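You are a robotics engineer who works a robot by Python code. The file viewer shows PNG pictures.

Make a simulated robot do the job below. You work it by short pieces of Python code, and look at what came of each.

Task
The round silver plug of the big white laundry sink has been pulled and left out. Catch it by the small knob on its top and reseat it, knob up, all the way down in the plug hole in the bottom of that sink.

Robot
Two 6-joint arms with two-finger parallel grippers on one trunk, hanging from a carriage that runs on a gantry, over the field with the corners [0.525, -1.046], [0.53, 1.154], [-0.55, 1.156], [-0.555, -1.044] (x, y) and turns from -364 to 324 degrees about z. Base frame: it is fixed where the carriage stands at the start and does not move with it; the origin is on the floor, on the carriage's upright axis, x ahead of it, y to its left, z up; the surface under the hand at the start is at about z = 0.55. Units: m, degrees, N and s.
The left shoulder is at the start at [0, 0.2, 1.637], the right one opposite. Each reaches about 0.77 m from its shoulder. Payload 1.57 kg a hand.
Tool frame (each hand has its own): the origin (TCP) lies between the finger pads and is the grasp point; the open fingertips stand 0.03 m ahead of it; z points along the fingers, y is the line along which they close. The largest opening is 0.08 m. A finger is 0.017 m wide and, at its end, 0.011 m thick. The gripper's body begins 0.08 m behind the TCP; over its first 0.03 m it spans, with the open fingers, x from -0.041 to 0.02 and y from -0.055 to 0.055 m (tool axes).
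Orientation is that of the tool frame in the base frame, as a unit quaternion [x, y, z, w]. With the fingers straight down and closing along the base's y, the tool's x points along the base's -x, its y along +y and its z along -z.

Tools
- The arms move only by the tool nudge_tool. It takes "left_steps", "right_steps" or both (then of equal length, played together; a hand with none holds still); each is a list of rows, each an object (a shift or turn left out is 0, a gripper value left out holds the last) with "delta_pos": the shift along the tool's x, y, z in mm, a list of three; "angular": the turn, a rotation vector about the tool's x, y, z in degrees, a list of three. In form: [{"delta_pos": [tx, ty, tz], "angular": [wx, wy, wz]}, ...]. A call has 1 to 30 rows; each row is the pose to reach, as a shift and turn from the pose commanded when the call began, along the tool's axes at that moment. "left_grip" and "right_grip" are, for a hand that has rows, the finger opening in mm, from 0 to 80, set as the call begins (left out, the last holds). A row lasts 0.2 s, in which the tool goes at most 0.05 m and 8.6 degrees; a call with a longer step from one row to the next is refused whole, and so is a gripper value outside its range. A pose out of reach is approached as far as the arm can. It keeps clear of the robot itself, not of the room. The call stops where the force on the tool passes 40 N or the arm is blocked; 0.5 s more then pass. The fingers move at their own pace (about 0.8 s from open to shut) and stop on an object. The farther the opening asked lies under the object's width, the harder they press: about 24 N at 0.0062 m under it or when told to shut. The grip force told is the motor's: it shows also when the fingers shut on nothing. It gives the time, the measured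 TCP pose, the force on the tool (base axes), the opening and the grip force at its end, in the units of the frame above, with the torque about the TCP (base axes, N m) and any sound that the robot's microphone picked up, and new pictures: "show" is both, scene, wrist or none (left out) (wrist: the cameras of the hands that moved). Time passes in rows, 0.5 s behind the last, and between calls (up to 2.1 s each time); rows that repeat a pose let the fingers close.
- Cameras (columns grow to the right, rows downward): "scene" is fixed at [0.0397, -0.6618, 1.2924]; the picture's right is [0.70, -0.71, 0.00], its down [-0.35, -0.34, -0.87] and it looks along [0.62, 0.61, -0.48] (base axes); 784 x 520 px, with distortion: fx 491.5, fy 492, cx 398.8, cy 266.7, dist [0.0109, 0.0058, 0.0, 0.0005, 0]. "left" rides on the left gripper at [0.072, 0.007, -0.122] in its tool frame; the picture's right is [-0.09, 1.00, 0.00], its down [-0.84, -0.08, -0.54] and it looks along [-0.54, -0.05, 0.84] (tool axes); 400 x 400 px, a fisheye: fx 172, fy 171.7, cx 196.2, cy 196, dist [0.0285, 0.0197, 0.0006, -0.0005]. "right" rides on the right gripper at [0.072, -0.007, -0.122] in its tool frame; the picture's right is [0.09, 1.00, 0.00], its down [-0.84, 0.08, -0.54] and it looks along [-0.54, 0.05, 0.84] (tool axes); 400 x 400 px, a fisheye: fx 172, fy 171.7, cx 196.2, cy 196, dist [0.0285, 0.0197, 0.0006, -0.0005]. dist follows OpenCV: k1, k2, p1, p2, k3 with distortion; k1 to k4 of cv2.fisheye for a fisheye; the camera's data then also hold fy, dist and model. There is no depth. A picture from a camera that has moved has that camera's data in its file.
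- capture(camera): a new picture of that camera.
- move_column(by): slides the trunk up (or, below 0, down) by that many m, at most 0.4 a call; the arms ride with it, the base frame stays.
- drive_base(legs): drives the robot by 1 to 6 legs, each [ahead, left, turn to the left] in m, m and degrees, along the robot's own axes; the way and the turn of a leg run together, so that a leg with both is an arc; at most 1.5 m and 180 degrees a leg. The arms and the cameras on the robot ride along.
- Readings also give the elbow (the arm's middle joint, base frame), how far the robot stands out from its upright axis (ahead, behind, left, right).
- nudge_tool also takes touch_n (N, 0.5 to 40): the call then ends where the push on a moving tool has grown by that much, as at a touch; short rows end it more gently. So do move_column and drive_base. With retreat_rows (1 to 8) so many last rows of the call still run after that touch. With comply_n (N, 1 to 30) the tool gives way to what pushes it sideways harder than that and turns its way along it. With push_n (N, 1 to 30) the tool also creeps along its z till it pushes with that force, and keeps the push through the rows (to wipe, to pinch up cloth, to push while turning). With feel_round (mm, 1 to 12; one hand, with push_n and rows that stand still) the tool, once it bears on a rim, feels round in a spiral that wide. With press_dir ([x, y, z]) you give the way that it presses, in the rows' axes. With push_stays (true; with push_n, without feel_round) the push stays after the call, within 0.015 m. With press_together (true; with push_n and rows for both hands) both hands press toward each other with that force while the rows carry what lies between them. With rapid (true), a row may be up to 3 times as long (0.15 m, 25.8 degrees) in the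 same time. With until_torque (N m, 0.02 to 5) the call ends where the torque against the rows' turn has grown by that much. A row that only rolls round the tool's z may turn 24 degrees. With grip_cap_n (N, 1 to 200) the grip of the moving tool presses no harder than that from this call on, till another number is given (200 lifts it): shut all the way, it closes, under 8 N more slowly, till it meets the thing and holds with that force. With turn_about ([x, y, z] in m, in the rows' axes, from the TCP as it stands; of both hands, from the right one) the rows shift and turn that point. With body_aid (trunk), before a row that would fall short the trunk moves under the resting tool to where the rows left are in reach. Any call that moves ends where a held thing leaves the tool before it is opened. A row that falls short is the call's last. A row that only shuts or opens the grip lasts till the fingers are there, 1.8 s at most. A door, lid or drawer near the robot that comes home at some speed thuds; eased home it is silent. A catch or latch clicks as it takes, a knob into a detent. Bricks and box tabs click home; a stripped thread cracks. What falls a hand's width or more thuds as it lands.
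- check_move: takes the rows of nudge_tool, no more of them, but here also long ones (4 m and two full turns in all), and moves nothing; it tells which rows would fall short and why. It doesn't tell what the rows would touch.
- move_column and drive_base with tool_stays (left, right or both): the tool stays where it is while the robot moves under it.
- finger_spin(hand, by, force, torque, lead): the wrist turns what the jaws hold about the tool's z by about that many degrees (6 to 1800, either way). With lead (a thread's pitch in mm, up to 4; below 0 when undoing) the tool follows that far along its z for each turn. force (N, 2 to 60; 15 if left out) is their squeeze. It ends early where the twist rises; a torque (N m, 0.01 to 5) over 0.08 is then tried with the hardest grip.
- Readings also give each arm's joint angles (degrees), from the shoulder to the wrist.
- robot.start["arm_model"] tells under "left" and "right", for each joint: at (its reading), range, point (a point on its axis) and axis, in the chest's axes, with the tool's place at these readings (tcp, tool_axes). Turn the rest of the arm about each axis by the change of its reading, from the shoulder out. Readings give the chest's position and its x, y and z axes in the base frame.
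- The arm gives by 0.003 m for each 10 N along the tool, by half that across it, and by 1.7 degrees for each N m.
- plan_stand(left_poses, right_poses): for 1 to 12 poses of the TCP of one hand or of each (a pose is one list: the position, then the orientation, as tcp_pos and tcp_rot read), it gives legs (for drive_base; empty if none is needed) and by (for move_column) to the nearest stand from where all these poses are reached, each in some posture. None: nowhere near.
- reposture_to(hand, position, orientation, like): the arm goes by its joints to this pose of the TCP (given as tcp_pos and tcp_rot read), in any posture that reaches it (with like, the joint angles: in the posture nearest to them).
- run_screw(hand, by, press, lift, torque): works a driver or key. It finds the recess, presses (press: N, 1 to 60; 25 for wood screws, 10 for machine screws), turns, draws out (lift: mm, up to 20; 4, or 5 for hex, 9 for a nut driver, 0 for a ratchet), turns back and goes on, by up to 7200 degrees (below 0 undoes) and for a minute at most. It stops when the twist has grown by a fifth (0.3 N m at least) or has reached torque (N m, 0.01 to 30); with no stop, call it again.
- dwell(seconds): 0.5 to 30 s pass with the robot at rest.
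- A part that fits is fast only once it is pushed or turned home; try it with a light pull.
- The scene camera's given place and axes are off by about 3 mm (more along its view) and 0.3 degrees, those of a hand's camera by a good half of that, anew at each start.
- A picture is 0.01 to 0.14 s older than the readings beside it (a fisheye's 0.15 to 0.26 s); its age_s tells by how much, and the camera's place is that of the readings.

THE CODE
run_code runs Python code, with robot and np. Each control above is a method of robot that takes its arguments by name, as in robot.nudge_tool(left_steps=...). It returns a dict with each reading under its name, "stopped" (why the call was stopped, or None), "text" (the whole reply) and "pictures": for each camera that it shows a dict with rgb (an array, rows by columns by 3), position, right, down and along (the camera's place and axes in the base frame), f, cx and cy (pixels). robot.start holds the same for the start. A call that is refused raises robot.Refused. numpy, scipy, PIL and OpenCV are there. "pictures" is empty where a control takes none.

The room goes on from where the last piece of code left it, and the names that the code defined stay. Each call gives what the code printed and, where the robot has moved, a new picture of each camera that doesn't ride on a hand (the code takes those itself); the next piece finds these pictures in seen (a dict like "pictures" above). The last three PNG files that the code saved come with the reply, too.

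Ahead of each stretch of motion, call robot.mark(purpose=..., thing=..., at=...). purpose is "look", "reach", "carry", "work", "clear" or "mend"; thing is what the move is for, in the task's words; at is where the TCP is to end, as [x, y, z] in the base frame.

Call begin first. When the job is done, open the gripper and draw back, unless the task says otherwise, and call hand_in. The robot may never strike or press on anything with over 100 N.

Request:
begin()

```text
The code runs in /workdir/runs/start0.
time: 0.0
left_tcp_pos: [0.2299, 0.2003, 0.9997]
left_tcp_rot: [0.0, 0.969, 0.0, 0.247]
left_force: [-0.7, 0.4, -0.4]
left_ft_torque: [0.03, 0.01, 0.02]
left_gripper_width: 0.0803
left_gripper_force: 0.1
left_joint angles: [0.0, -19.3, 0.0, 80.6, 0.0, -32.6, 0.0]
left_elbow: [-0.0709, 0.1976, 1.3394]
right_tcp_pos: [0.3475, -0.19, 1.0001]
right_tcp_rot: [-0.001, 1.0, 0.0, 0.0]
right_force: [-0.2, -0.4, -0.3]
right_ft_torque: [0.0, -0.01, -0.01]
right_gripper_width: 0.0801
right_gripper_force: 0.0
right_joint angles: [-1.4, 28.7, 0.0, 26.3, 0.0, -55.0, 1.4]
right_elbow: [0.1739, -0.1919, 1.3852]
trunk travel left (down, up): [-0.636, 0.0]
robot x, y, heading: [0.0011, 0.0019, -0.2]
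stands out: [0.389, 0.129, 0.263, 0.264]
chest position: [-0.0005, 0.0003, 1.6369]
chest axes: [[1.0, 0.0, 0.0], [0.0, 1.0, 0.0], [0.0, 0.0, 1.0]]
at 0 s; pictures: scene
```

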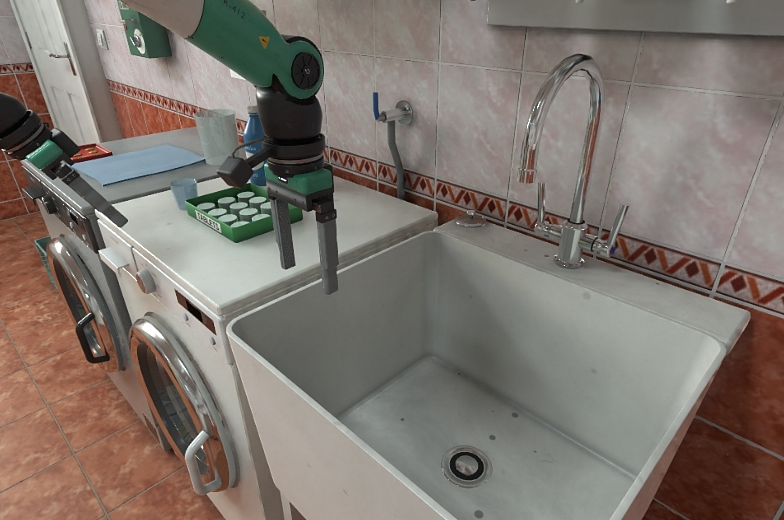

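```python
import cv2, json
from PIL import Image
print({k:v for k,v in robot.start.items() if k not in ('pictures',)})
pics={}
for c in ['scene','left','right']:
    r=robot.capture(camera=c)
    pics[c]=r['pictures'][c]
    print(c,{k:v for k,v in pics[c].items() if k!='rgb'})
im=Image.fromarray(pics['scene']['rgb'])
a=im.crop((430,185,520,245)).resize((900,600),Image.BICUBIC); a.save('plug.png')
b=im.crop((420,430,520,505)).resize((800,600),Image.BICUBIC); b.save('hole.png')
Image.fromarray(np.hstack([pics['left']['rgb'],pics['right']['rgb']])).resize((1600,800),Image.BICUBIC).save('w.png')
```

```text
{'stopped': None, 'text': 'time: 0.0\nleft_tcp_pos: [0.2299, 0.2003, 0.9997]\nleft_tcp_rot: [0.0, 0.969, 0.0, 0.247]\nleft_force: [-0.7, 0.4, -0.4]\nleft_ft_torque: [0.03, 0.01, 0.02]\nleft_gripper_width: 0.0803\nleft_gripper_force: 0.1\nleft_joint angles: [0.0, -19.3, 0.0, 80.6, 0.0, -32.6, 0.0]\nleft_elbow: [-0.0709, 0.1976, 1.3394]\nright_tcp_pos: [0.3475, -0.19, 1.0001]\nright_tcp_rot: [-0.001, 1.0, 0.0, 0.0]\nright_force: [-0.2, -0.4, -0.3]\nright_ft_torque: [0.0, -0.01, -0.01]\nright_gripper_width: 0.0801\nright_gripper_force: 0.0\nright_joint angles: [-1.4, 28.7, 0.0, 26.3, 0.0, -55.0, 1.4]\nright_elbow: [0.1739, -0.1919, 1.3852]\ntrunk travel left (down, up): [-0.636, 0.0]\nrobot x, y, heading: [0.0011, 0.0019, -0.2]\nstands out: [0.389, 0.129, 0.263, 0.264]\nchest position: [-0.0005, 0.0003, 1.6369]\nchest axes: [[1.0, 0.0, 0.0], [0.0, 1.0, 0.0], [0.0, 0.0, 1.0]]', 'time': 0.0, 'left_tcp_pos': [0.2299, 0.2003, 0.9997], 'left_tcp_rot': [0.0, 0.969, 0.0, 0.247], 'left_force': [-0.7, 0.4, -0.4], 'left_ft_torque': [0.03, 0.01, 0.02], 'left_gripper_width': 0.0803, 'left_gripper_force': 0.1, 'left_joint angles': [0.0, -19.3, 0.0, 80.6, 0.0, -32.6, 0.0], 'left_elbow':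 [-0.0709, 0.1976, 1.3394], 'right_tcp_pos': [0.3475, -0.19, 1.0001], 'right_tcp_rot': [-0.001, 1.0, 0.0, 0.0], 'right_force': [-0.2, -0.4, -0.3], 'right_ft_torque': [0.0, -0.01, -0.01], 'right_gripper_width': 0.0801, 'right_gripper_force': 0.0, 'right_joint angles': [-1.4, 28.7, 0.0, 26.3, 0.0, -55.0, 1.4], 'right_elbow': [0.1739, -0.1919, 1.3852], 'trunk travel left (down, up)': [-0.636, 0.0], 'robot x, y, heading': [0.0011, 0.0019, -0.2], 'stands out': [0.389, 0.129, 0.263, 0.264], 'chest position': [-0.0005, 0.0003, 1.6369], 'chest axes': [[1.0, 0.0, 0.0], [0.0, 1.0, 0.0], [0.0, 0.0, 1.0]], 'arm_model': {'left': {'at': [0.01, -19.32, 0.0, 80.56, -0.01, -32.59, 0.01], 'range': [[-107.0, 107.0], [-66.0, 124.0], [0.0, 0.0], [2.0, 147.0], [-164.0, 164.0], [-55.0, 115.0], [-172.0, 172.0]], 'point': [[0.0, 0.1996, 0.0952], [0.0, 0.1996, 0.0], [-0.0301, 0.1996, -0.0857], [-0.0687, 0.1996, -0.2969], [-0.0188, 0.1996, -0.3624], [0.1214, 0.1996, -0.4393], [0.1549, 0.1996, -0.5007]], 'axis': [[0.0, 0.0, 1.0], [0.0001, -1.0, 0.0], [0.0, 0.0, 0.0], [0.0001, -1.0, 0.0], [-0.8766, -0.0001, 0.4812], [0.0, -1.0, -0.0002], [-0.4794, -0.0002, 0.8776]], 'slides': [False, False, False, False, False, False, False], 'tcp': [0.2292, 0.1996, -0.6368], 'tool_axes': [[-0.8776, -0.0001, -0.4794], [-0.0001, 1.0, 0.0001], [0.4794, 0.0002, -0.8776]]}, 'right': {'at': [-1.4, 28.68, 0.0, 26.34, 0.0, -55.0, 1.39], 'range': [[-107.0, 107.0], [-66.0, 124.0], [0.0, 0.0], [2.0, 147.0], [-164.0, 164.0], [-55.0, 115.0], [-172.0, 172.0]], 'point': [[0.0, -0.1996, 0.0952], [0.0, -0.1996, 0.0], [0.0436, -0.1985, -0.0797], [0.1746, -0.1953, -0.2497], [0.2171, -0.1943, -0.3202], [0.3481, -0.1911, -0.4118], [0.3481, -0.1911, -0.4818]], 'axis': [[0.0, 0.0, -1.0], [0.0244, -0.9997, 0.0], [0.0, 0.0, 0.0], [0.0244,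 -0.9997, 0.0], [0.8191, 0.02, -0.5733], [0.0244, -0.9997, 0.0], [0.0003, 0.0, -1.0]], 'slides': [False, False, False, False, False, False, False], 'tcp': [0.3481, -0.1911, -0.6368], 'tool_axes': [[-1.0, -0.0002, -0.0003], [-0.0002, 1.0, 0.0], [0.0003, 0.0, -1.0]]}}}
scene {'position': array([ 0.0397, -0.6618,  1.2924]), 'right': array([ 0.7   , -0.7141,  0.    ]), 'down': array([-0.3459, -0.3391, -0.8748]), 'along': array([ 0.6247,  0.6124, -0.4844]), 'f': 491.5, 'cx': 398.8, 'cy': 266.7, 'fy': 492.0, 'dist': array([0.0109, 0.0058, 0.    , 0.0005, 0.    ]), 'model': 'radial', 'age_s': 0.092}
left {'position': array([0.1081, 0.2077, 1.0734]), 'right': array([0.0809, 0.9958, 0.043 ]), 'down': array([ 0.4744, -0.0763,  0.8769]), 'along': array([ 0.8765, -0.0505, -0.4787]), 'f': 172.0, 'cx': 196.2, 'cy': 196.0, 'fy': 171.7, 'dist': array([ 0.0285,  0.0197,  0.0006, -0.0005]), 'model': 'fisheye', 'age_s': 0.226}
right {'position': array([ 0.2779, -0.1989,  1.1214]), 'right': array([-9.290e-02,  9.956e-01, -5.000e-04]), 'down': array([0.8369, 0.0784, 0.5418]), 'along': array([ 0.5395,  0.05  , -0.8405]), 'f': 172.0, 'cx': 196.2, 'cy': 196.0, 'fy': 171.7, 'dist': array([ 0.0285,  0.0197,  0.0006, -0.0005]), 'model': 'fisheye', 'age_s': 0.198}
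at 0 s; pictures: plug.png, hole.png, w.png
```

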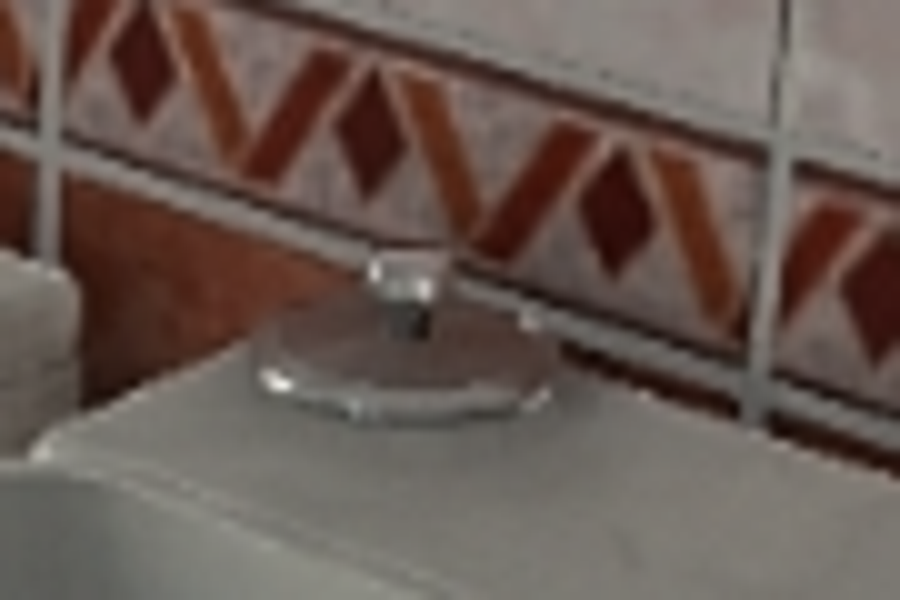

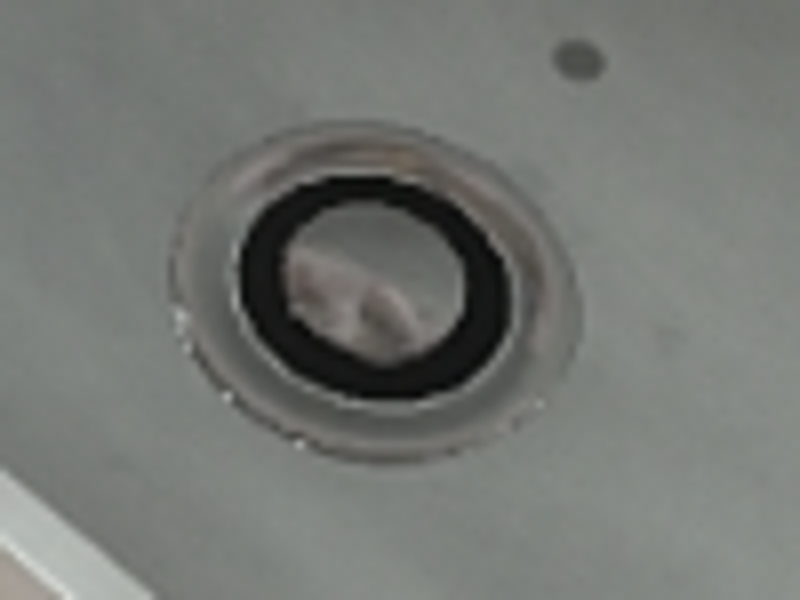

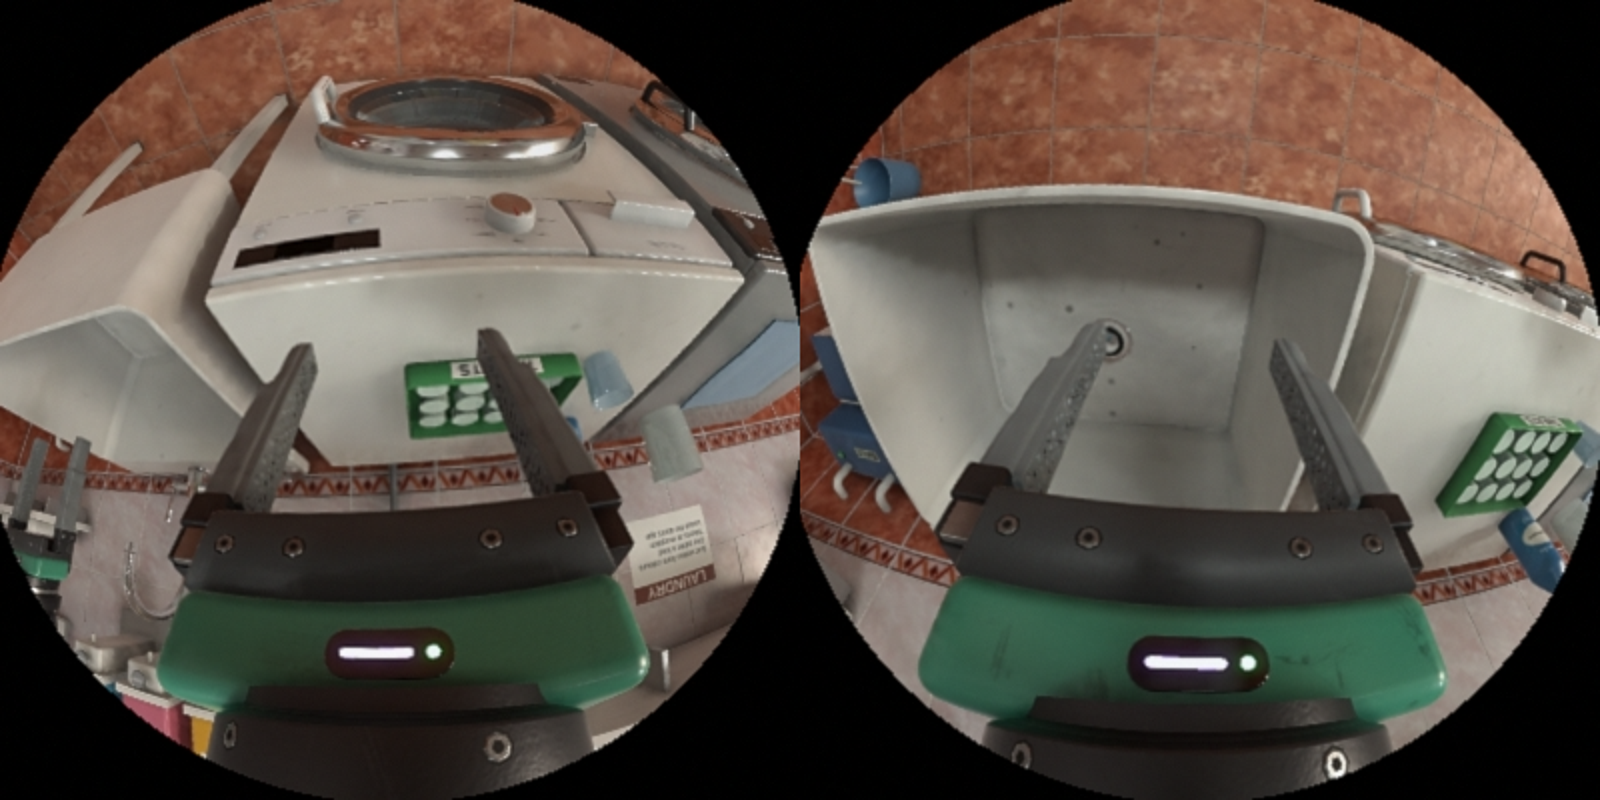

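```python
from scipy.spatial.transform import Rotation as R
def ray(p,uv):
    K=np.array([[p['f'],0,p['cx']],[0,p['fy'],p['cy']],[0,0,1.]])
    pt=np.array(uv,float).reshape(1,1,2)
    if p['model']=='fisheye':
        xd=(uv[0]-p['cx'])/p['f']; yd=(uv[1]-p['cy'])/p['fy']; td=np.hypot(xd,yd); k=p['dist']; t=td
        for _ in range(30):
            t=t-(t*(1+k[0]*t**2+k[1]*t**4+k[2]*t**6+k[3]*t**8)-td)/(1+3*k[0]*t**2+5*k[1]*t**4+7*k[2]*t**6+9*k[3]*t**8)
        v=np.array([xd/td*np.sin(t),yd/td*np.sin(t),np.cos(t)])
    else:
        x=cv2.undistortPoints(pt,K,np.array(p['dist'])).ravel(); v=np.array([x[0],x[1],1.])
    d=v[0]*np.array(p['right'])+v[1]*np.array(p['down'])+v[2]*np.array(p['along'])
    return np.array(p['position']),d/np.linalg.norm(d)
def proj(p,X):
    X=np.atleast_2d(X)-np.array(p['position'])
    v=np.stack([X@p['right'],X@p['down'],X@p['along']],1)
    k=p['dist']
    if p['model']=='fisheye':
        r=np.hypot(v[:,0],v[:,1]); t=np.arctan2(r,v[:,2]); td=t*(1+k[0]*t**2+k[1]*t**4+k[2]*t**6+k[3]*t**8)
        return np.stack([p['cx']+p['f']*td*v[:,0]/r,p['cy']+p['fy']*td*v[:,1]/r],1)
    K=np.array([[p['f'],0,p['cx']],[0,p['fy'],p['cy']],[0,0,1.]])
    return cv2.projectPoints(v,np.zeros(3),np.zeros(3),K,np.array(k))[0].reshape(-1,2)
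def tri(*obs):
    A=np.zeros((3,3));b=np.zeros(3);rs=[ray(p,uv) for p,uv in obs]
    for o,d in rs:
        M=np.eye(3)-np.outer(d,d);A+=M;b+=M@o
    X=np.linalg.solve(A,b)
    return X.round(4),[round(float(np.linalg.norm(np.cross(X-o,d))),4) for o,d in rs]
def onz(p,uv,z):
    o,d=ray(p,uv); return (o+d*(z-o[2])/d[2]).round(4)
def crop(p,box,s,name=None):
    im=Image.fromarray(p['rgb']).crop(box).resize(((box[2]-box[0])*s,(box[3]-box[1])*s),Image.BICUBIC)
    if name: im.save(name)
    return im
P0=pics
crop(P0['left'],(80,190,200,280),8,'a.png')
crop(P0['right'],(125,140,185,200),12,'b.png')
crop(P0['scene'],(200,170,784,520),2,'c.png')
print(tri((P0['scene'],(466.5,465.8)),(P0['right'],(154.5,170.5))))
print(tri((P0['scene'],(470,219)),(P0['left'],(149,231))))
print('front left corner',tri((P0['scene'],(229,328)),(P0['left'],(61,153)),(P0['right'],(283,114))))
```

```text
(array([ 0.5487, -0.3288,  0.5539]), [0.003, 0.003])
(array([ 0.8703, -0.0682,  0.8418]), [0.0123, 0.0123])
front left corner (array([ 0.2841, -0.0647,  0.8594]), [0.004, 0.0017, 0.0029])
at 0 s; pictures: a.png, b.png, c.png
```

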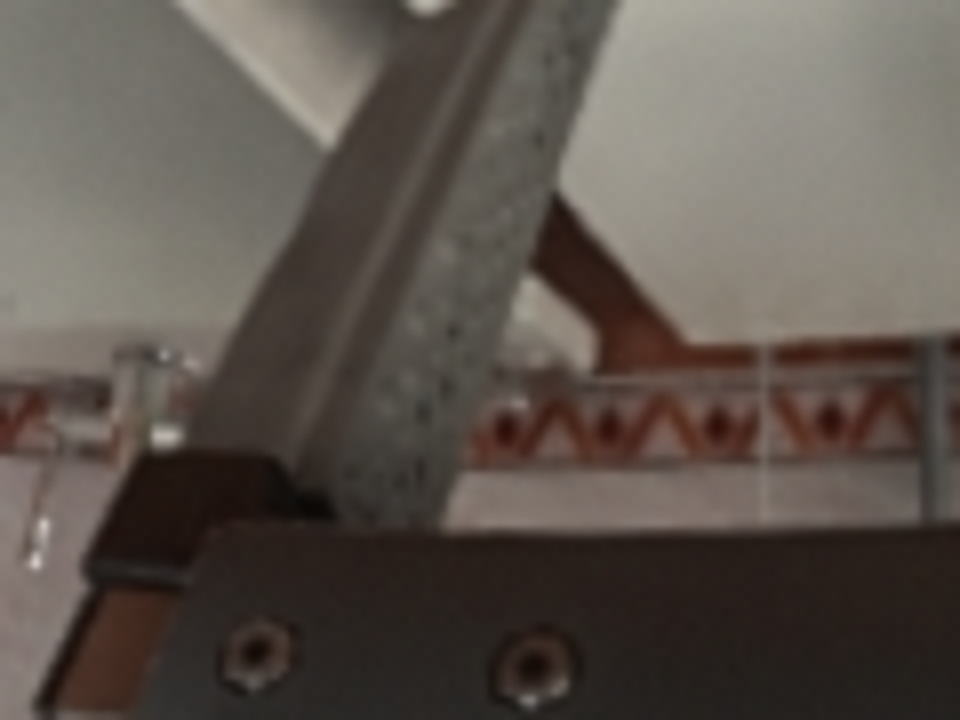

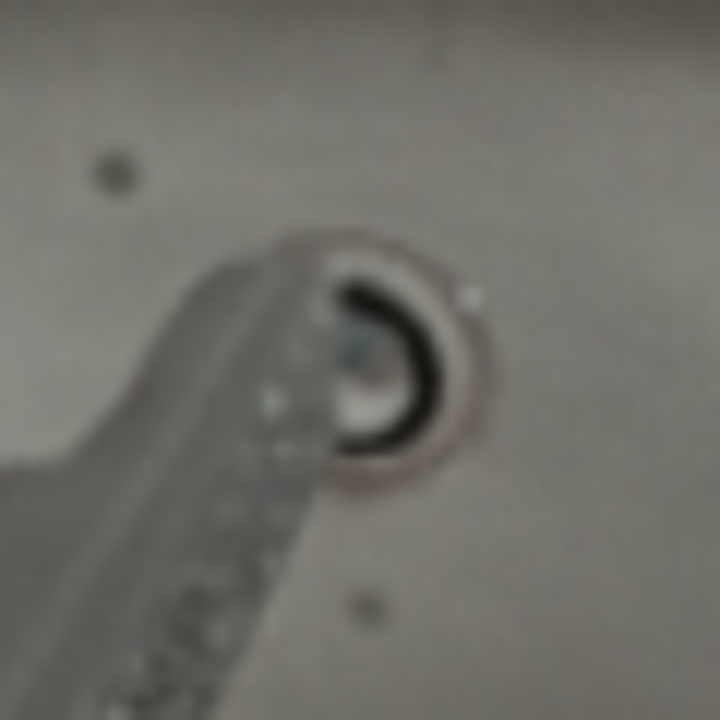

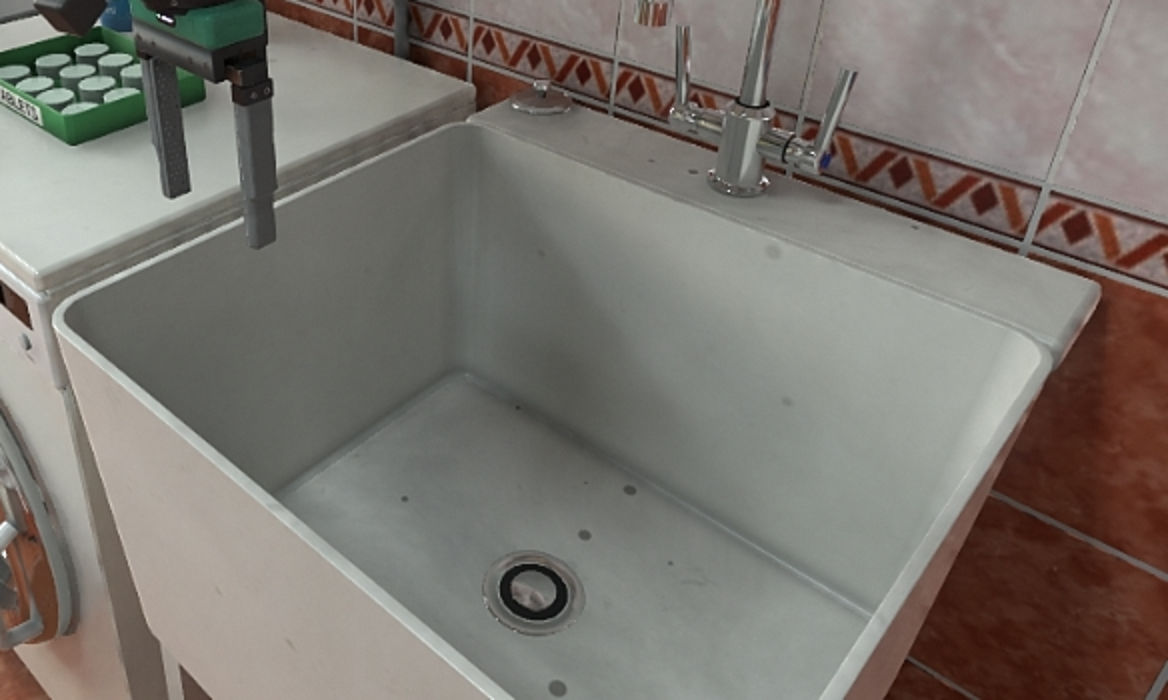

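```python
S=P0['scene']
print('knob',tri((S,(470.3,212.2)),(P0['left'],(144.3,239.5))))
print('tap base',tri((S,(569,260)),(P0['left'],(98,234.5))))
print('spot',tri((S,(478.5,514)),(P0['right'],(125+116/12-.5,140+173/12-.5))))
for z in (0.85,0.86,0.87):
    print(z)
    for n,uv in dict(plug=(470,222),ledgeFL=(433,230),ledgeBR=(749,312),ledgeFR=(727,346),tap=(569,261),FL=(229,328),front=(450,515),right=(618,517),ledgeback=(505,228)).items():
        print('  ',n,onz(S,uv,z))
for z in (0.87,):
    a=onz(S,(455,219.5),z);b=onz(S,(485.5,221),z);print(a,b,np.linalg.norm(a-b))
a=onz(S,(466.3,212),.885);b=onz(S,(474.3,212),.885);print(a,b,np.linalg.norm(a-b))
for pts in [[(170,270),(583,320),(360,120),(395,463)],[(238,280),(512,300),(365,174),(385,402)],[(282,280),(466,290),(370,203),(380,366)]]:
    q=np.array([onz(S,(420+u/8-.5,430+v/8-.5),.554) for u,v in pts]); print(q, np.linalg.norm(q[0]-q[1]),np.linalg.norm(q[2]-q[3]))
o,d=ray(S,(526,181))
for y in (-0.31,-0.33,-0.35): print('spout',o+d*(y-o[1])/d[1])
o,d=ray(S,(575,56))
for y in (-0.33,): print('top',o+d*(y-o[1])/d[1])
crop(P0['left'],(40,215,130,330),8,'a.png')
crop(S,(480,0,784,290),3,'c.png')
```

```text
knob (array([ 0.8486, -0.0841,  0.8796]), [0.0026, 0.0026])
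tap base (array([ 0.8234, -0.3289,  0.8624]), [0.0045, 0.0045])
spot (array([ 0.4852, -0.4014,  0.5594]), [0.0026, 0.0026])
0.85
   plug [ 0.8672 -0.0721  0.85  ]
   ledgeFL [ 0.7777 -0.0412  0.85  ]
   ledgeBR [ 0.8925 -0.6017  0.85  ]
   ledgeFR [ 0.7718 -0.6018  0.85  ]
   tap [ 0.8518 -0.3171  0.85  ]
   FL [ 0.2933 -0.0528  0.85  ]
   front [ 0.2901 -0.4858  0.85  ]
   right [ 0.4025 -0.6022  0.85  ]
   ledgeback [ 0.8944 -0.1457  0.85  ]
0.86
   plug [ 0.8485 -0.0854  0.86  ]
   ledgeFL [ 0.761  -0.0552  0.86  ]
   ledgeBR [ 0.8732 -0.603   0.86  ]
   ledgeFR [ 0.7553 -0.6031  0.86  ]
   tap [ 0.8335 -0.3249  0.86  ]
   FL [ 0.2876 -0.0666  0.86  ]
   front [ 0.2845 -0.4898  0.86  ]
   right [ 0.3943 -0.6036  0.86  ]
   ledgeback [ 0.8751 -0.1574  0.86  ]
0.87
   plug [ 0.8298 -0.0987  0.87  ]
   ledgeFL [ 0.7443 -0.0692  0.87  ]
   ledgeBR [ 0.854  -0.6044  0.87  ]
   ledgeFR [ 0.7387 -0.6045  0.87  ]
   tap [ 0.8151 -0.3327  0.87  ]
   FL [ 0.2818 -0.0803  0.87  ]
   front [ 0.2788 -0.4937  0.87  ]
   right [ 0.3861 -0.6049  0.87  ]
   ledgeback [ 0.8557 -0.169   0.87  ]
[ 0.8179 -0.0677  0.87  ] [ 0.8571 -0.1191  0.87  ] 0.06464209155032037
[ 0.8385 -0.0809  0.885 ] [ 0.8505 -0.0931  0.885 ] 0.017112568480505793
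[[ 0.5239 -0.2927  0.554 ]
 [ 0.578  -0.3666  0.554 ]
 [ 0.5873 -0.2973  0.554 ]
 [ 0.5199 -0.3588  0.554 ]] 0.09158613432174101 0.09124149275411929
[[ 0.5326 -0.3053  0.554 ]
 [ 0.5713 -0.3522  0.554 ]
 [ 0.5758 -0.3077  0.554 ]
 [ 0.5304 -0.3481  0.554 ]] 0.06080542738933758 0.06077269123545545
[[ 0.5395 -0.3124  0.554 ]
 [ 0.5663 -0.3433  0.554 ]
 [ 0.5701 -0.3135  0.554 ]
 [ 0.5369 -0.3418  0.554 ]] 0.04090293388010206 0.04362487822332574
spout [ 0.66527351 -0.31        1.05233652]
spout [ 0.62970936 -0.33        1.06598425]
spout [ 0.5941452  -0.35        1.07963197]
top [ 0.71490601 -0.33        1.21882409]
at 0 s; pictures: a.png, c.png
```

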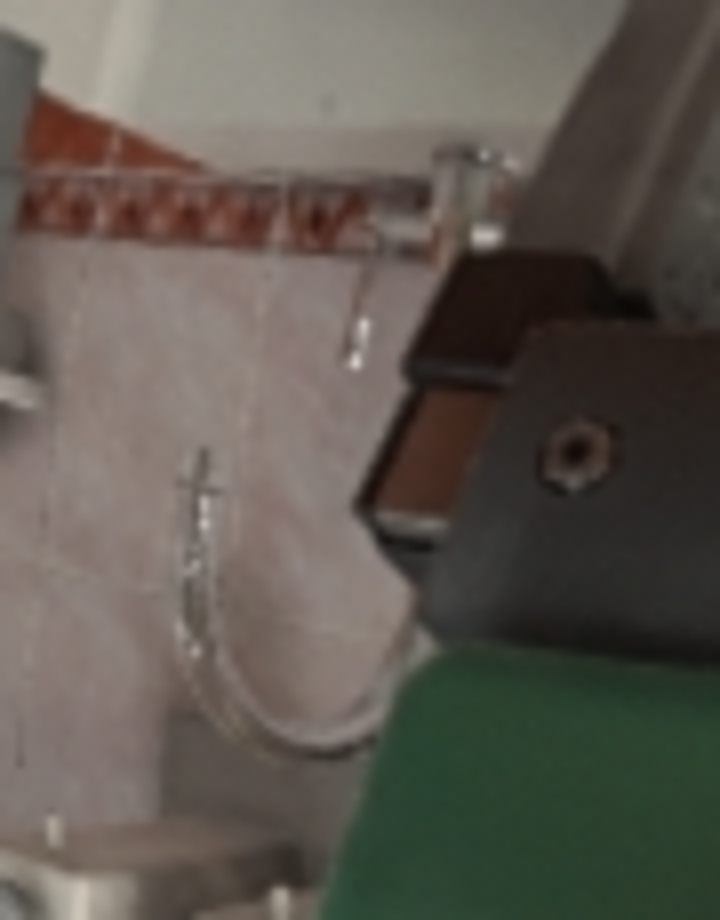

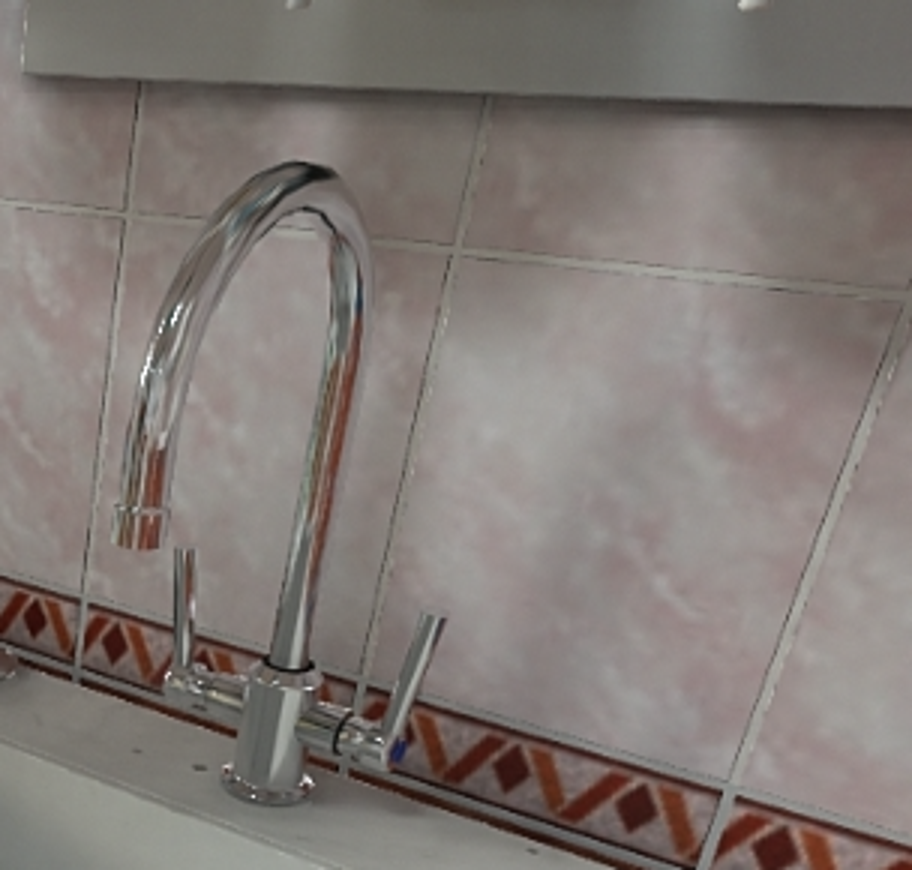

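```python
L=P0['left'];Rr=P0['right']
print('tile line/border bottom',tri((S,(434.5,200)),(L,(80+765/8-.5,190+380/8-.5))))
print('tile line/border top',tri((S,(435.5,178)),(L,(80+765/8-.5,190+465/8-.5))))
print('washer BR',tri((S,(437,213)),(L,(80+690/8-.5,190+343/8-.5))))
print('washer FR',tri((S,(219,308)),(L,(104,147))))
def onx(p,uv,x):
    o,d=ray(p,uv); return (o+d*(x-o[0])/d[0]).round(4)
for x in (0.8,0.85,0.9,0.92):
    print(x,'rack corner',onx(S,(488,25),x),proj(L,onx(S,(488,25),x)),'valve',onx(S,(404,112),x), 'tiles',onx(S,(522,70),x),onx(S,(631,84),x),onx(S,(782,98),x),onx(S,(723,262),x))
# rectified view from left camera
def rect(p,look,f=500,n=900):
    a=np.array(look,float)-p['position'];a/=np.linalg.norm(a)
    r=np.cross(a,[0,0,1]);r/=np.linalg.norm(r);d=np.cross(a,r)
    u,v=np.meshgrid(np.arange(n)-n/2,np.arange(n)-n/2)
    X=p['position']+(a*f+u[...,None]*r+v[...,None]*d).reshape(-1,3)/f
    m=proj(p,X).reshape(n,n,2).astype(np.float32)
    return cv2.remap(p['rgb'],m[...,0],m[...,1],cv2.INTER_CUBIC)
Image.fromarray(rect(L,(0.9,-0.3,1.25),700)).save('a.png')
crop(S,(0,0,500,260),3,'c.png')
crop(L,(10,280,110,380),8,'b.png')
```

```text
tile line/border bottom (array([0.8915, 0.0534, 0.8595]), [0.0014, 0.0014])
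tile line/border top (array([0.8923, 0.0535, 0.9125]), [0.0029, 0.0029])
washer BR (array([0.8577, 0.0161, 0.8458]), [0.0025, 0.0025])
washer FR (array([0.3121, 0.0206, 0.8401]), [0.0028, 0.0028])
0.8 rack corner [ 0.8    -0.1255  1.246 ] [[128.72402386 322.73743489]] valve [0.8    0.0684 1.0772] tiles [ 0.8    -0.2002  1.1824] [ 0.8    -0.3791  1.1791] [ 0.8    -0.5567  1.1809] [ 0.8    -0.5584  0.9593]
0.85 rack corner [ 0.85   -0.0902  1.2429] [[141.44698905 320.72043546]] valve [0.85   0.1164 1.0631] tiles [ 0.85   -0.1698  1.1751] [ 0.85   -0.3605  1.1716] [ 0.85   -0.5498  1.1736] [ 0.85   -0.5516  0.9374]
0.9 rack corner [ 0.9    -0.0549  1.2399] [[153.05451593 318.62337436]] valve [0.9    0.1645 1.0489] tiles [ 0.9    -0.1395  1.1679] [ 0.9    -0.3419  1.1642] [ 0.9    -0.5429  1.1663] [ 0.9    -0.5448  0.9155]
0.92 rack corner [ 0.92   -0.0408  1.2387] [[157.3968604  317.76844005]] valve [0.92   0.1837 1.0432] tiles [ 0.92   -0.1273  1.165 ] [ 0.92   -0.3344  1.1612] [ 0.92   -0.5401  1.1634] [ 0.92   -0.5421  0.9067]
at 0 s; pictures: a.png, c.png, b.png
```

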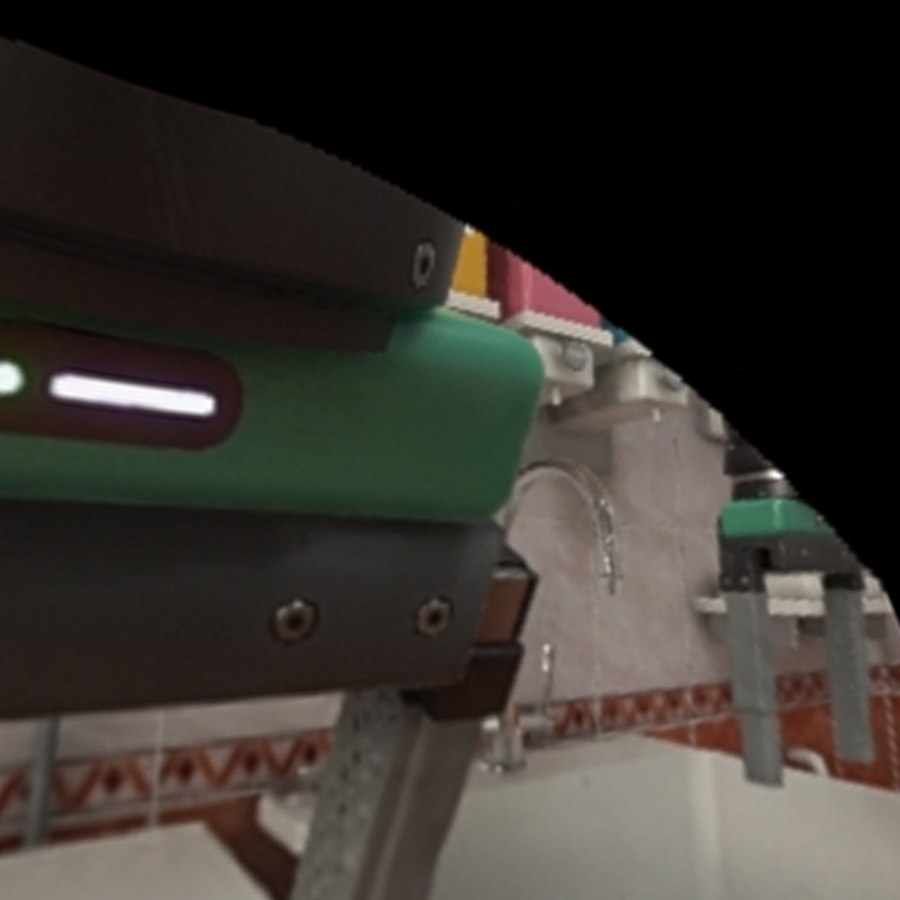

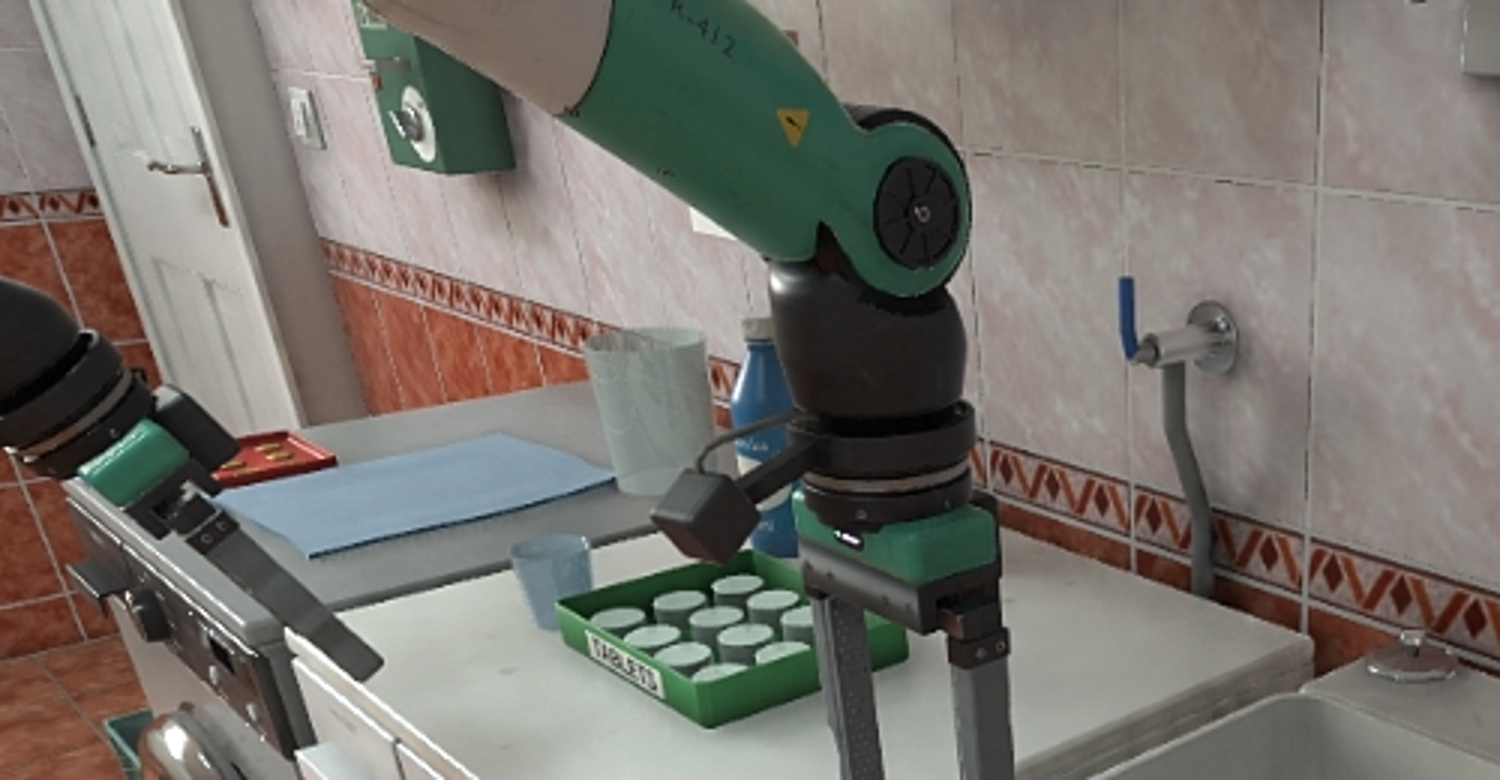

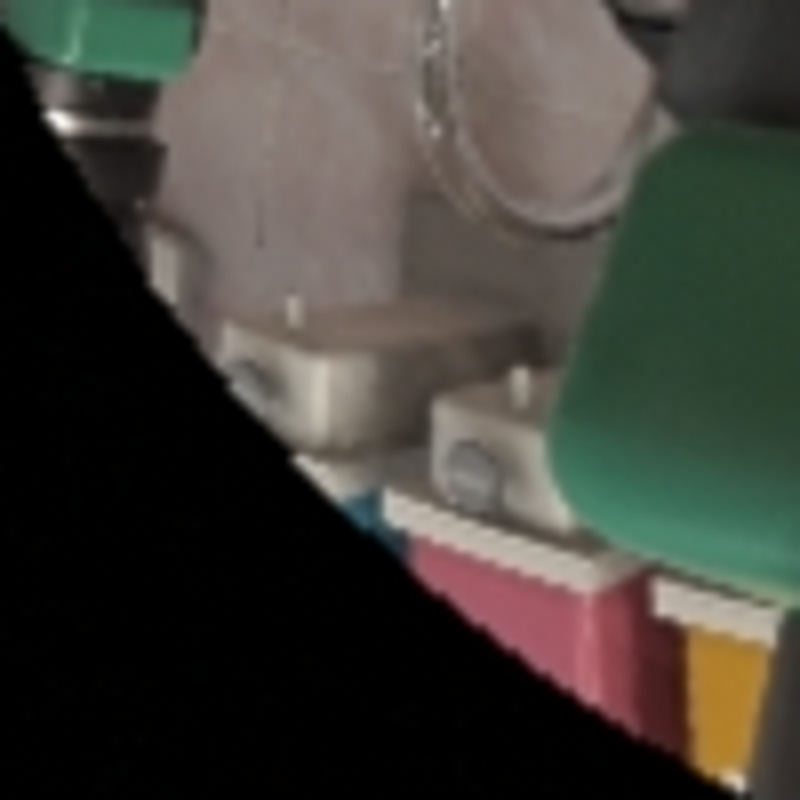

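```python
def Lc(u,v): return (10+u/8-.5,280+v/8-.5)
print('noz blue',tri((S,(730,2.5)),(L,Lc(295,298))))
print('noz pink',tri((S,(579,2.5)),(L,Lc(521,368))))
print('spout',tri((S,(526,181)),(L,(40+203/8-.5,215+452/8-.5))))
for x in (0.66,0.68,0.70,0.72,0.74):
    print(x,'pink box BR',onx(L,Lc(433,400),x),'button',onx(L,Lc(470,475),x),'tray R',onx(L,Lc(385,490),x),'tray L',onx(L,Lc(600,568),x),'yel tray R',onx(L,Lc(652,578),x),'noz3',onx(S,(473,0),x))
print('bottle top',onz(S,(256,186),.845), 'jug',onz(S,(218,163),.845),'cup',onz(S,(185,208),.845),'tray',onz(S,(236,242),.845),onz(S,(302,219),.845))
print(robot.plan_stand(right_poses=[[0.835,-0.095,0.90,0,1,0,0],[0.835,-0.095,0.94,0,1,0,0]])['text'])
print(robot.plan_stand(right_poses=[[0.55,-0.33,0.59,0,1,0,0],[0.55,-0.33,0.70,0,1,0,0]])['text'])
```

```text
noz blue (array([ 0.7092, -0.4956,  1.2805]), [0.0015, 0.0015])
noz pink (array([ 0.7109, -0.326 ,  1.2796]), [0.0019, 0.0019])
spout (array([ 0.6347, -0.3273,  1.0631]), [0.001, 0.001])
0.66 pink box BR [ 0.66   -0.3368  1.289 ] button [ 0.66   -0.3124  1.3196] tray R [ 0.66   -0.3687  1.3424] tray L [ 0.66   -0.2355  1.3446] yel tray R [ 0.66   -0.207   1.3421] noz3 [ 0.66   -0.196   1.2842]
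0.68 pink box BR [ 0.68   -0.3565  1.2968] button [ 0.68   -0.3312  1.3285] tray R [ 0.68   -0.3896  1.3521] tray L [ 0.68   -0.2516  1.3544] yel tray R [ 0.68   -0.2221  1.3518] noz3 [ 0.68   -0.181   1.2839]
0.7 pink box BR [ 0.7    -0.3762  1.3046] button [ 0.7    -0.3501  1.3375] tray R [ 0.7    -0.4105  1.3619] tray L [ 0.7    -0.2676  1.3642] yel tray R [ 0.7    -0.2371  1.3616] noz3 [ 0.7    -0.166   1.2836]
0.72 pink box BR [ 0.72   -0.396   1.3124] button [ 0.72   -0.3689  1.3464] tray R [ 0.72   -0.4314  1.3716] tray L [ 0.72   -0.2837  1.3741] yel tray R [ 0.72   -0.2521  1.3713] noz3 [ 0.72   -0.151   1.2834]
0.74 pink box BR [ 0.74   -0.4157  1.3202] button [ 0.74   -0.3878  1.3553] tray R [ 0.74   -0.4523  1.3814] tray L [ 0.74   -0.2998  1.3839] yel tray R [ 0.74   -0.2671  1.381 ] noz3 [ 0.74   -0.136   1.2831]
bottle top [0.667  0.4864 0.845 ] jug [0.6957 0.7474 0.845 ] cup [0.4656 0.4711 0.845 ] tray [0.4565 0.2175 0.845 ] [0.6223 0.218  0.845 ]
legs: None
by: None
legs: None
by: None
at 0 s; pictures: scene
```

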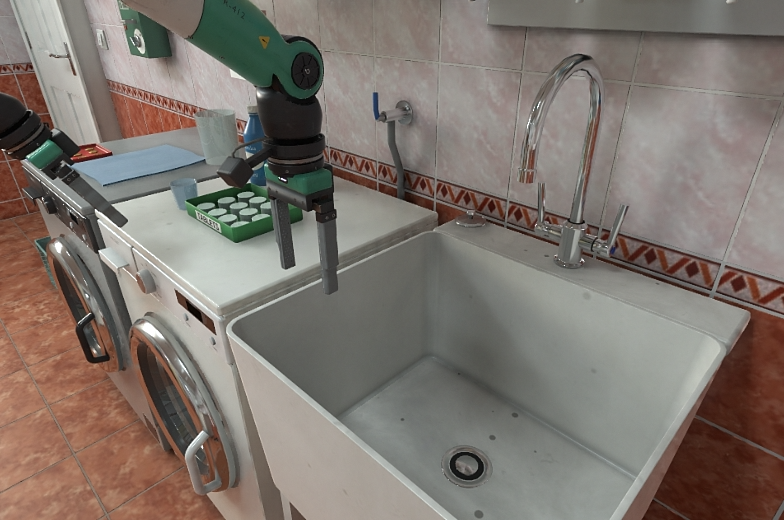

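```python
from scipy.spatial.transform import Slerp
def ori(tilt,yaw=0): return R.from_euler('z',yaw,degrees=True)*R.from_euler('y',180-tilt,degrees=True)
st=dict(robot.start)
def upd(r):
    st.update({k:v for k,v in r.items() if k!='pictures'}); return r
def pose(h): return np.array(st[h+'_tcp_pos']),R.from_quat(st[h+'_tcp_rot'])
def torows(h,poses):
    p0,R0=pose(h)
    return [dict(delta_pos=(R0.inv().apply(np.array(p)-p0)*1000).round(2).tolist(),angular=np.degrees((R0.inv()*Q).as_rotvec()).round(3).tolist()) for p,Q in poses]
def ease(n): 
    t=np.arange(1,n+1)/n; return 3*t**2-2*t**3
def line(h,p,Q,n):
    p0,R0=pose(h); sl=Slerp([0,1],R.concatenate([R0,Q]))
    return [(p0+(np.array(p)-p0)*s,sl(min(s,1))) for s in ease(n)]
print(ori(28.6).as_quat())
lr=torows('left',line('left',(0.33,0.2,1.365),ori(80),13))
rr=torows('right',line('right',(0.39,-0.2,1.08),ori(30),13))
print(robot.check_move(left_steps=lr,right_steps=rr)['text'])
off=np.array([0.37,0.105,-0.13])
way=[((0.76,-0.095,0.95),ori(30)),((0.825,-0.093,0.907),ori(30)),((0.815,-0.093,0.945),ori(30)),((0.70,-0.13,0.94),ori(30,-6)),((0.60,-0.25,0.87),ori(30,-33)),((0.543,-0.32,0.82),ori(30,-52))]
print(robot.check_move(right_steps=torows('right',[(np.array(p)-off,Q) for p,Q in way]))['text'])
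```

```text
[0.         0.96901573 0.         0.24699901]
right hand would fall short: row 2, 3, 4, 5, 6, 7, 8, 9, 10, 11, 12, 13 (row 2: joint 5 at its end (1 is at the shoulder); short by 0.005 m and 1.0 degrees; another posture of the arm reaches the last pose; with body_aid the robot looks for a place from which the rows are in reach)
right hand would fall short: row 1, 2 (row 1: joint 5 at its end (1 is at the shoulder); short by 0.091 m and 30.0 degrees; another posture of the arm reaches the last pose; with body_aid the robot looks for a place from which the rows are in reach)
at 0 s; pictures: scene
```

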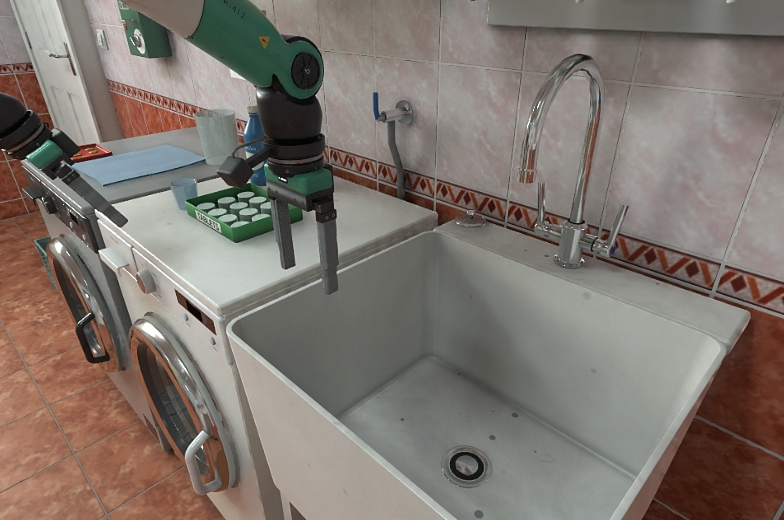

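```python
from scipy.optimize import least_squares
AM=robot.start['arm_model']
def fk(h,q):
    m=AM[h]; Rm=R.identity(); t=np.zeros(3); pts=[]
    for i in range(7):
        p=np.array(m['point'][i]); a=np.array(m['axis'][i]); pts.append(Rm.apply(p)+t)
        r=R.from_rotvec(a*np.radians(q[i]-m['at'][i]))
        t=t+Rm.apply(p-r.apply(p)); Rm=Rm*r
    return Rm.apply(m['tcp'])+t, Rm*R.from_matrix(np.array(m['tool_axes']).T), np.array(pts)
def ik(h,p,Q,q0):
    idx=[0,1,3,4,5,6]
    def f(x):
        q=np.zeros(7);q[idx]=x; a,b,_=fk(h,q); return np.r_[(a-p)*10,(Q.inv()*b).as_rotvec()]
    s=least_squares(f,np.array(q0)[idx]); q=np.zeros(7);q[idx]=s.x
    return q,np.linalg.norm(s.fun)
ch=np.array(st['chest position'])
q=np.array([0,10,0,60,0,-40,0.])
for p,Q in way:
    q,e=ik('right',np.array(p)-off-ch,Q,q); print(p,q.round(1),round(e,4),'elbow',(fk('right',q)[2][3]+ch+off).round(3))
def jline(h,q1,n):
    q0=np.array(st[h+'_joint angles']); ch=np.array(st['chest position'])
    e=pose(h)[0]-fk(h,q0)[0]-ch
    return [(fk(h,q0+(q1-q0)*s)[0]+ch+e*(1-s),fk(h,q0+(q1-q0)*s)[1]) for s in ease(n)]
for tgt,t in [((0.40,-0.2,1.075),30),((0.40,-0.2,1.07),30),((0.40,-0.2,1.08),33)]:
    q1,e=ik('right',np.array(tgt)-ch,ori(t),[0,10,0,60,0,-40,0]); print(q1.round(1))
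    print(robot.check_move(right_steps=torows('right',jline('right',q1,13)))['text'])
print(ik('left',np.array((0.33,0.2,1.365))-ch,ori(80),st['left_joint angles']))
```

```text
(0.76, -0.095, 0.95) [  0.1   2.9   0.   80.2   0.1 -53.1  -0.2] 0.0 elbow [ 0.418 -0.094  1.206]
(0.825, -0.093, 0.907) [ -0.2  23.6   0.   38.1  -0.2 -31.7   0.4] 0.0 elbow [ 0.521 -0.094  1.243]
(0.815, -0.093, 0.945) [ -0.2  15.    0.   62.6  -0.2 -47.6   0.3] 0.0 elbow [ 0.48  -0.094  1.223]
(0.7, -0.13, 0.94) [  6.2  -7.7   0.   89.3   0.2 -51.6  -0.3] 0.0 elbow [ 0.362 -0.093  1.202]
(0.6, -0.25, 0.87) [ 34.7 -11.4   0.   73.8   1.6 -32.4  -2.9] 0.0 elbow [ 0.347 -0.079  1.203]
(0.543, -0.32, 0.82) [ 52.7  -1.    0.   46.5   1.4 -15.5  -2. ] 0.0 elbow [ 0.386 -0.116  1.203]
[  0.1   5.2   0.   76.1   0.1 -51.3  -0.2]
every row is in reach
[  0.1   5.5   0.   74.5   0.1 -50.   -0.2]
every row is in reach
[  0.1   3.2   0.   78.3   0.1 -48.5  -0.2]
every row is in reach
(array([ 8.30868205e-02, -3.03400732e+01,  0.00000000e+00,  1.39469948e+02,
        1.62252066e-01, -2.91261020e+01, -1.52709998e-01]), np.float64(4.1853854225506315e-08))
at 0 s; pictures: scene
```

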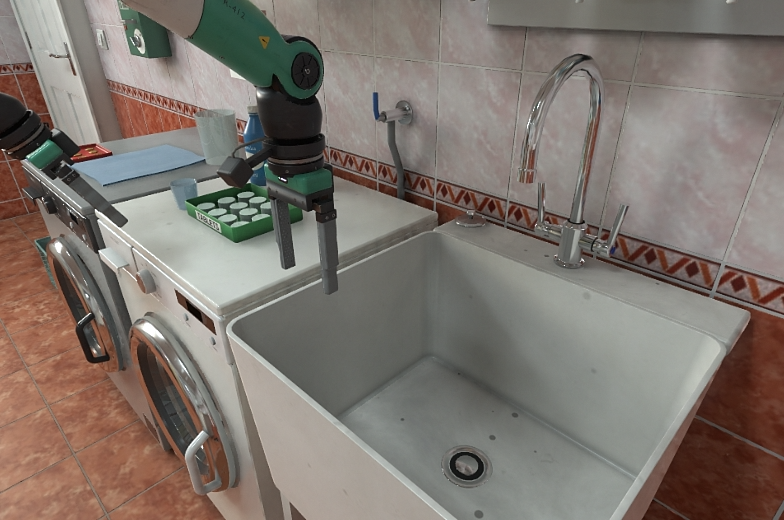

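```python
q1,e=ik('right',np.array((0.40,-0.2,1.075))-ch,ori(30),[0,10,0,60,0,-40,0])
rr=torows('right',jline('right',q1,13))
robot.mark(purpose='reach',thing='silver plug',at=[0.77,-0.095,0.945])
r=upd(robot.nudge_tool(left_steps=lr,right_steps=rr,right_grip=46,show='wrist'))
print(r['text']); P1=r['pictures']
if not r['stopped']:
    r=upd(robot.move_column(by=1.507-st['chest position'][2])); print(r['text'])
P2={c:robot.capture(camera=c)['pictures'][c] for c in ('left','right')}
Image.fromarray(np.hstack([P1['left']['rgb'][::-1,::-1],P1['right']['rgb'][::-1,::-1]])).resize((1600,800),Image.BICUBIC).save('w1.png')
Image.fromarray(np.hstack([P2['left']['rgb'][::-1,::-1],P2['right']['rgb'][::-1,::-1]])).resize((1600,800),Image.BICUBIC).save('w2.png')
```

```text
time: 3.2
left_tcp_pos: [0.3309, 0.1993, 1.3656]
left_tcp_rot: [0.0, 0.765, -0.001, 0.644]
left_force: [-0.3, 0.8, 0.2]
left_ft_torque: [0.01, 0.03, -0.02]
left_gripper_width: 0.0803
left_gripper_force: 0.0
left_joint angles: [-0.3, -30.4, 0.0, 139.8, -0.7, -29.4, 0.8]
left_elbow: [-0.1254, 0.1997, 1.3586]
right_tcp_pos: [0.3997, -0.2018, 1.0739]
right_tcp_rot: [-0.001, 0.966, 0.001, 0.259]
right_force: [0.5, -0.4, 1.3]
right_ft_torque: [0.0, 0.05, 0.01]
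right_gripper_width: 0.046
right_gripper_force: 0.1
right_joint angles: [0.4, 5.1, 0.0, 76.2, 0.3, -51.3, -0.7]
right_elbow: [0.0568, -0.1995, 1.3384]
left joints allow a turn about the tool's z of: [170.0, -170.0]
right joints allow a turn about the tool's z of: [170.0, -170.0]
trunk travel left (down, up): [-0.636, 0.0]
robot x, y, heading: [0.0011, 0.0019, -0.2]
stands out: [0.422, 0.181, 0.263, 0.263]
chest position: [-0.0005, 0.0003, 1.6369]
chest axes: [[1.0, 0.0, 0.0], [0.0, 1.0, 0.0], [0.0, 0.0, 1.0]]
time: 5.3
left_tcp_pos: [0.3295, 0.1995, 1.238]
left_tcp_rot: [-0.001, 0.765, 0.0, 0.645]
left_force: [0.0, 1.2, -0.1]
left_ft_torque: [0.02, -0.02, -0.03]
left_gripper_width: 0.0803
left_gripper_force: 0.0
left_joint angles: [-0.3, -30.3, 0.0, 140.0, -0.8, -29.6, 0.9]
left_elbow: [-0.1229, 0.1973, 1.2303]
right_tcp_pos: [0.4001, -0.2026, 0.9451]
right_tcp_rot: [-0.001, 0.966, 0.0, 0.259]
right_force: [-0.4, 0.0, 0.2]
right_ft_torque: [-0.02, -0.02, -0.03]
right_gripper_width: 0.046
right_gripper_force: 0.1
right_joint angles: [0.5, 5.0, 0.0, 76.6, 0.4, -51.5, -0.7]
right_elbow: [0.0623, -0.2004, 1.2105]
trunk travel left (down, up): [-0.506, 0.13]
robot x, y, heading: [0.0011, 0.0019, -0.2]
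stands out: [0.423, 0.181, 0.263, 0.263]
chest position: [-0.0002, 0.0002, 1.5057]
chest axes: [[1.0, 0.0, 0.0], [0.0, 1.0, 0.0], [0.0, 0.0, 1.0]]
at 5 s; pictures: scene, w1.png, w2.png
```

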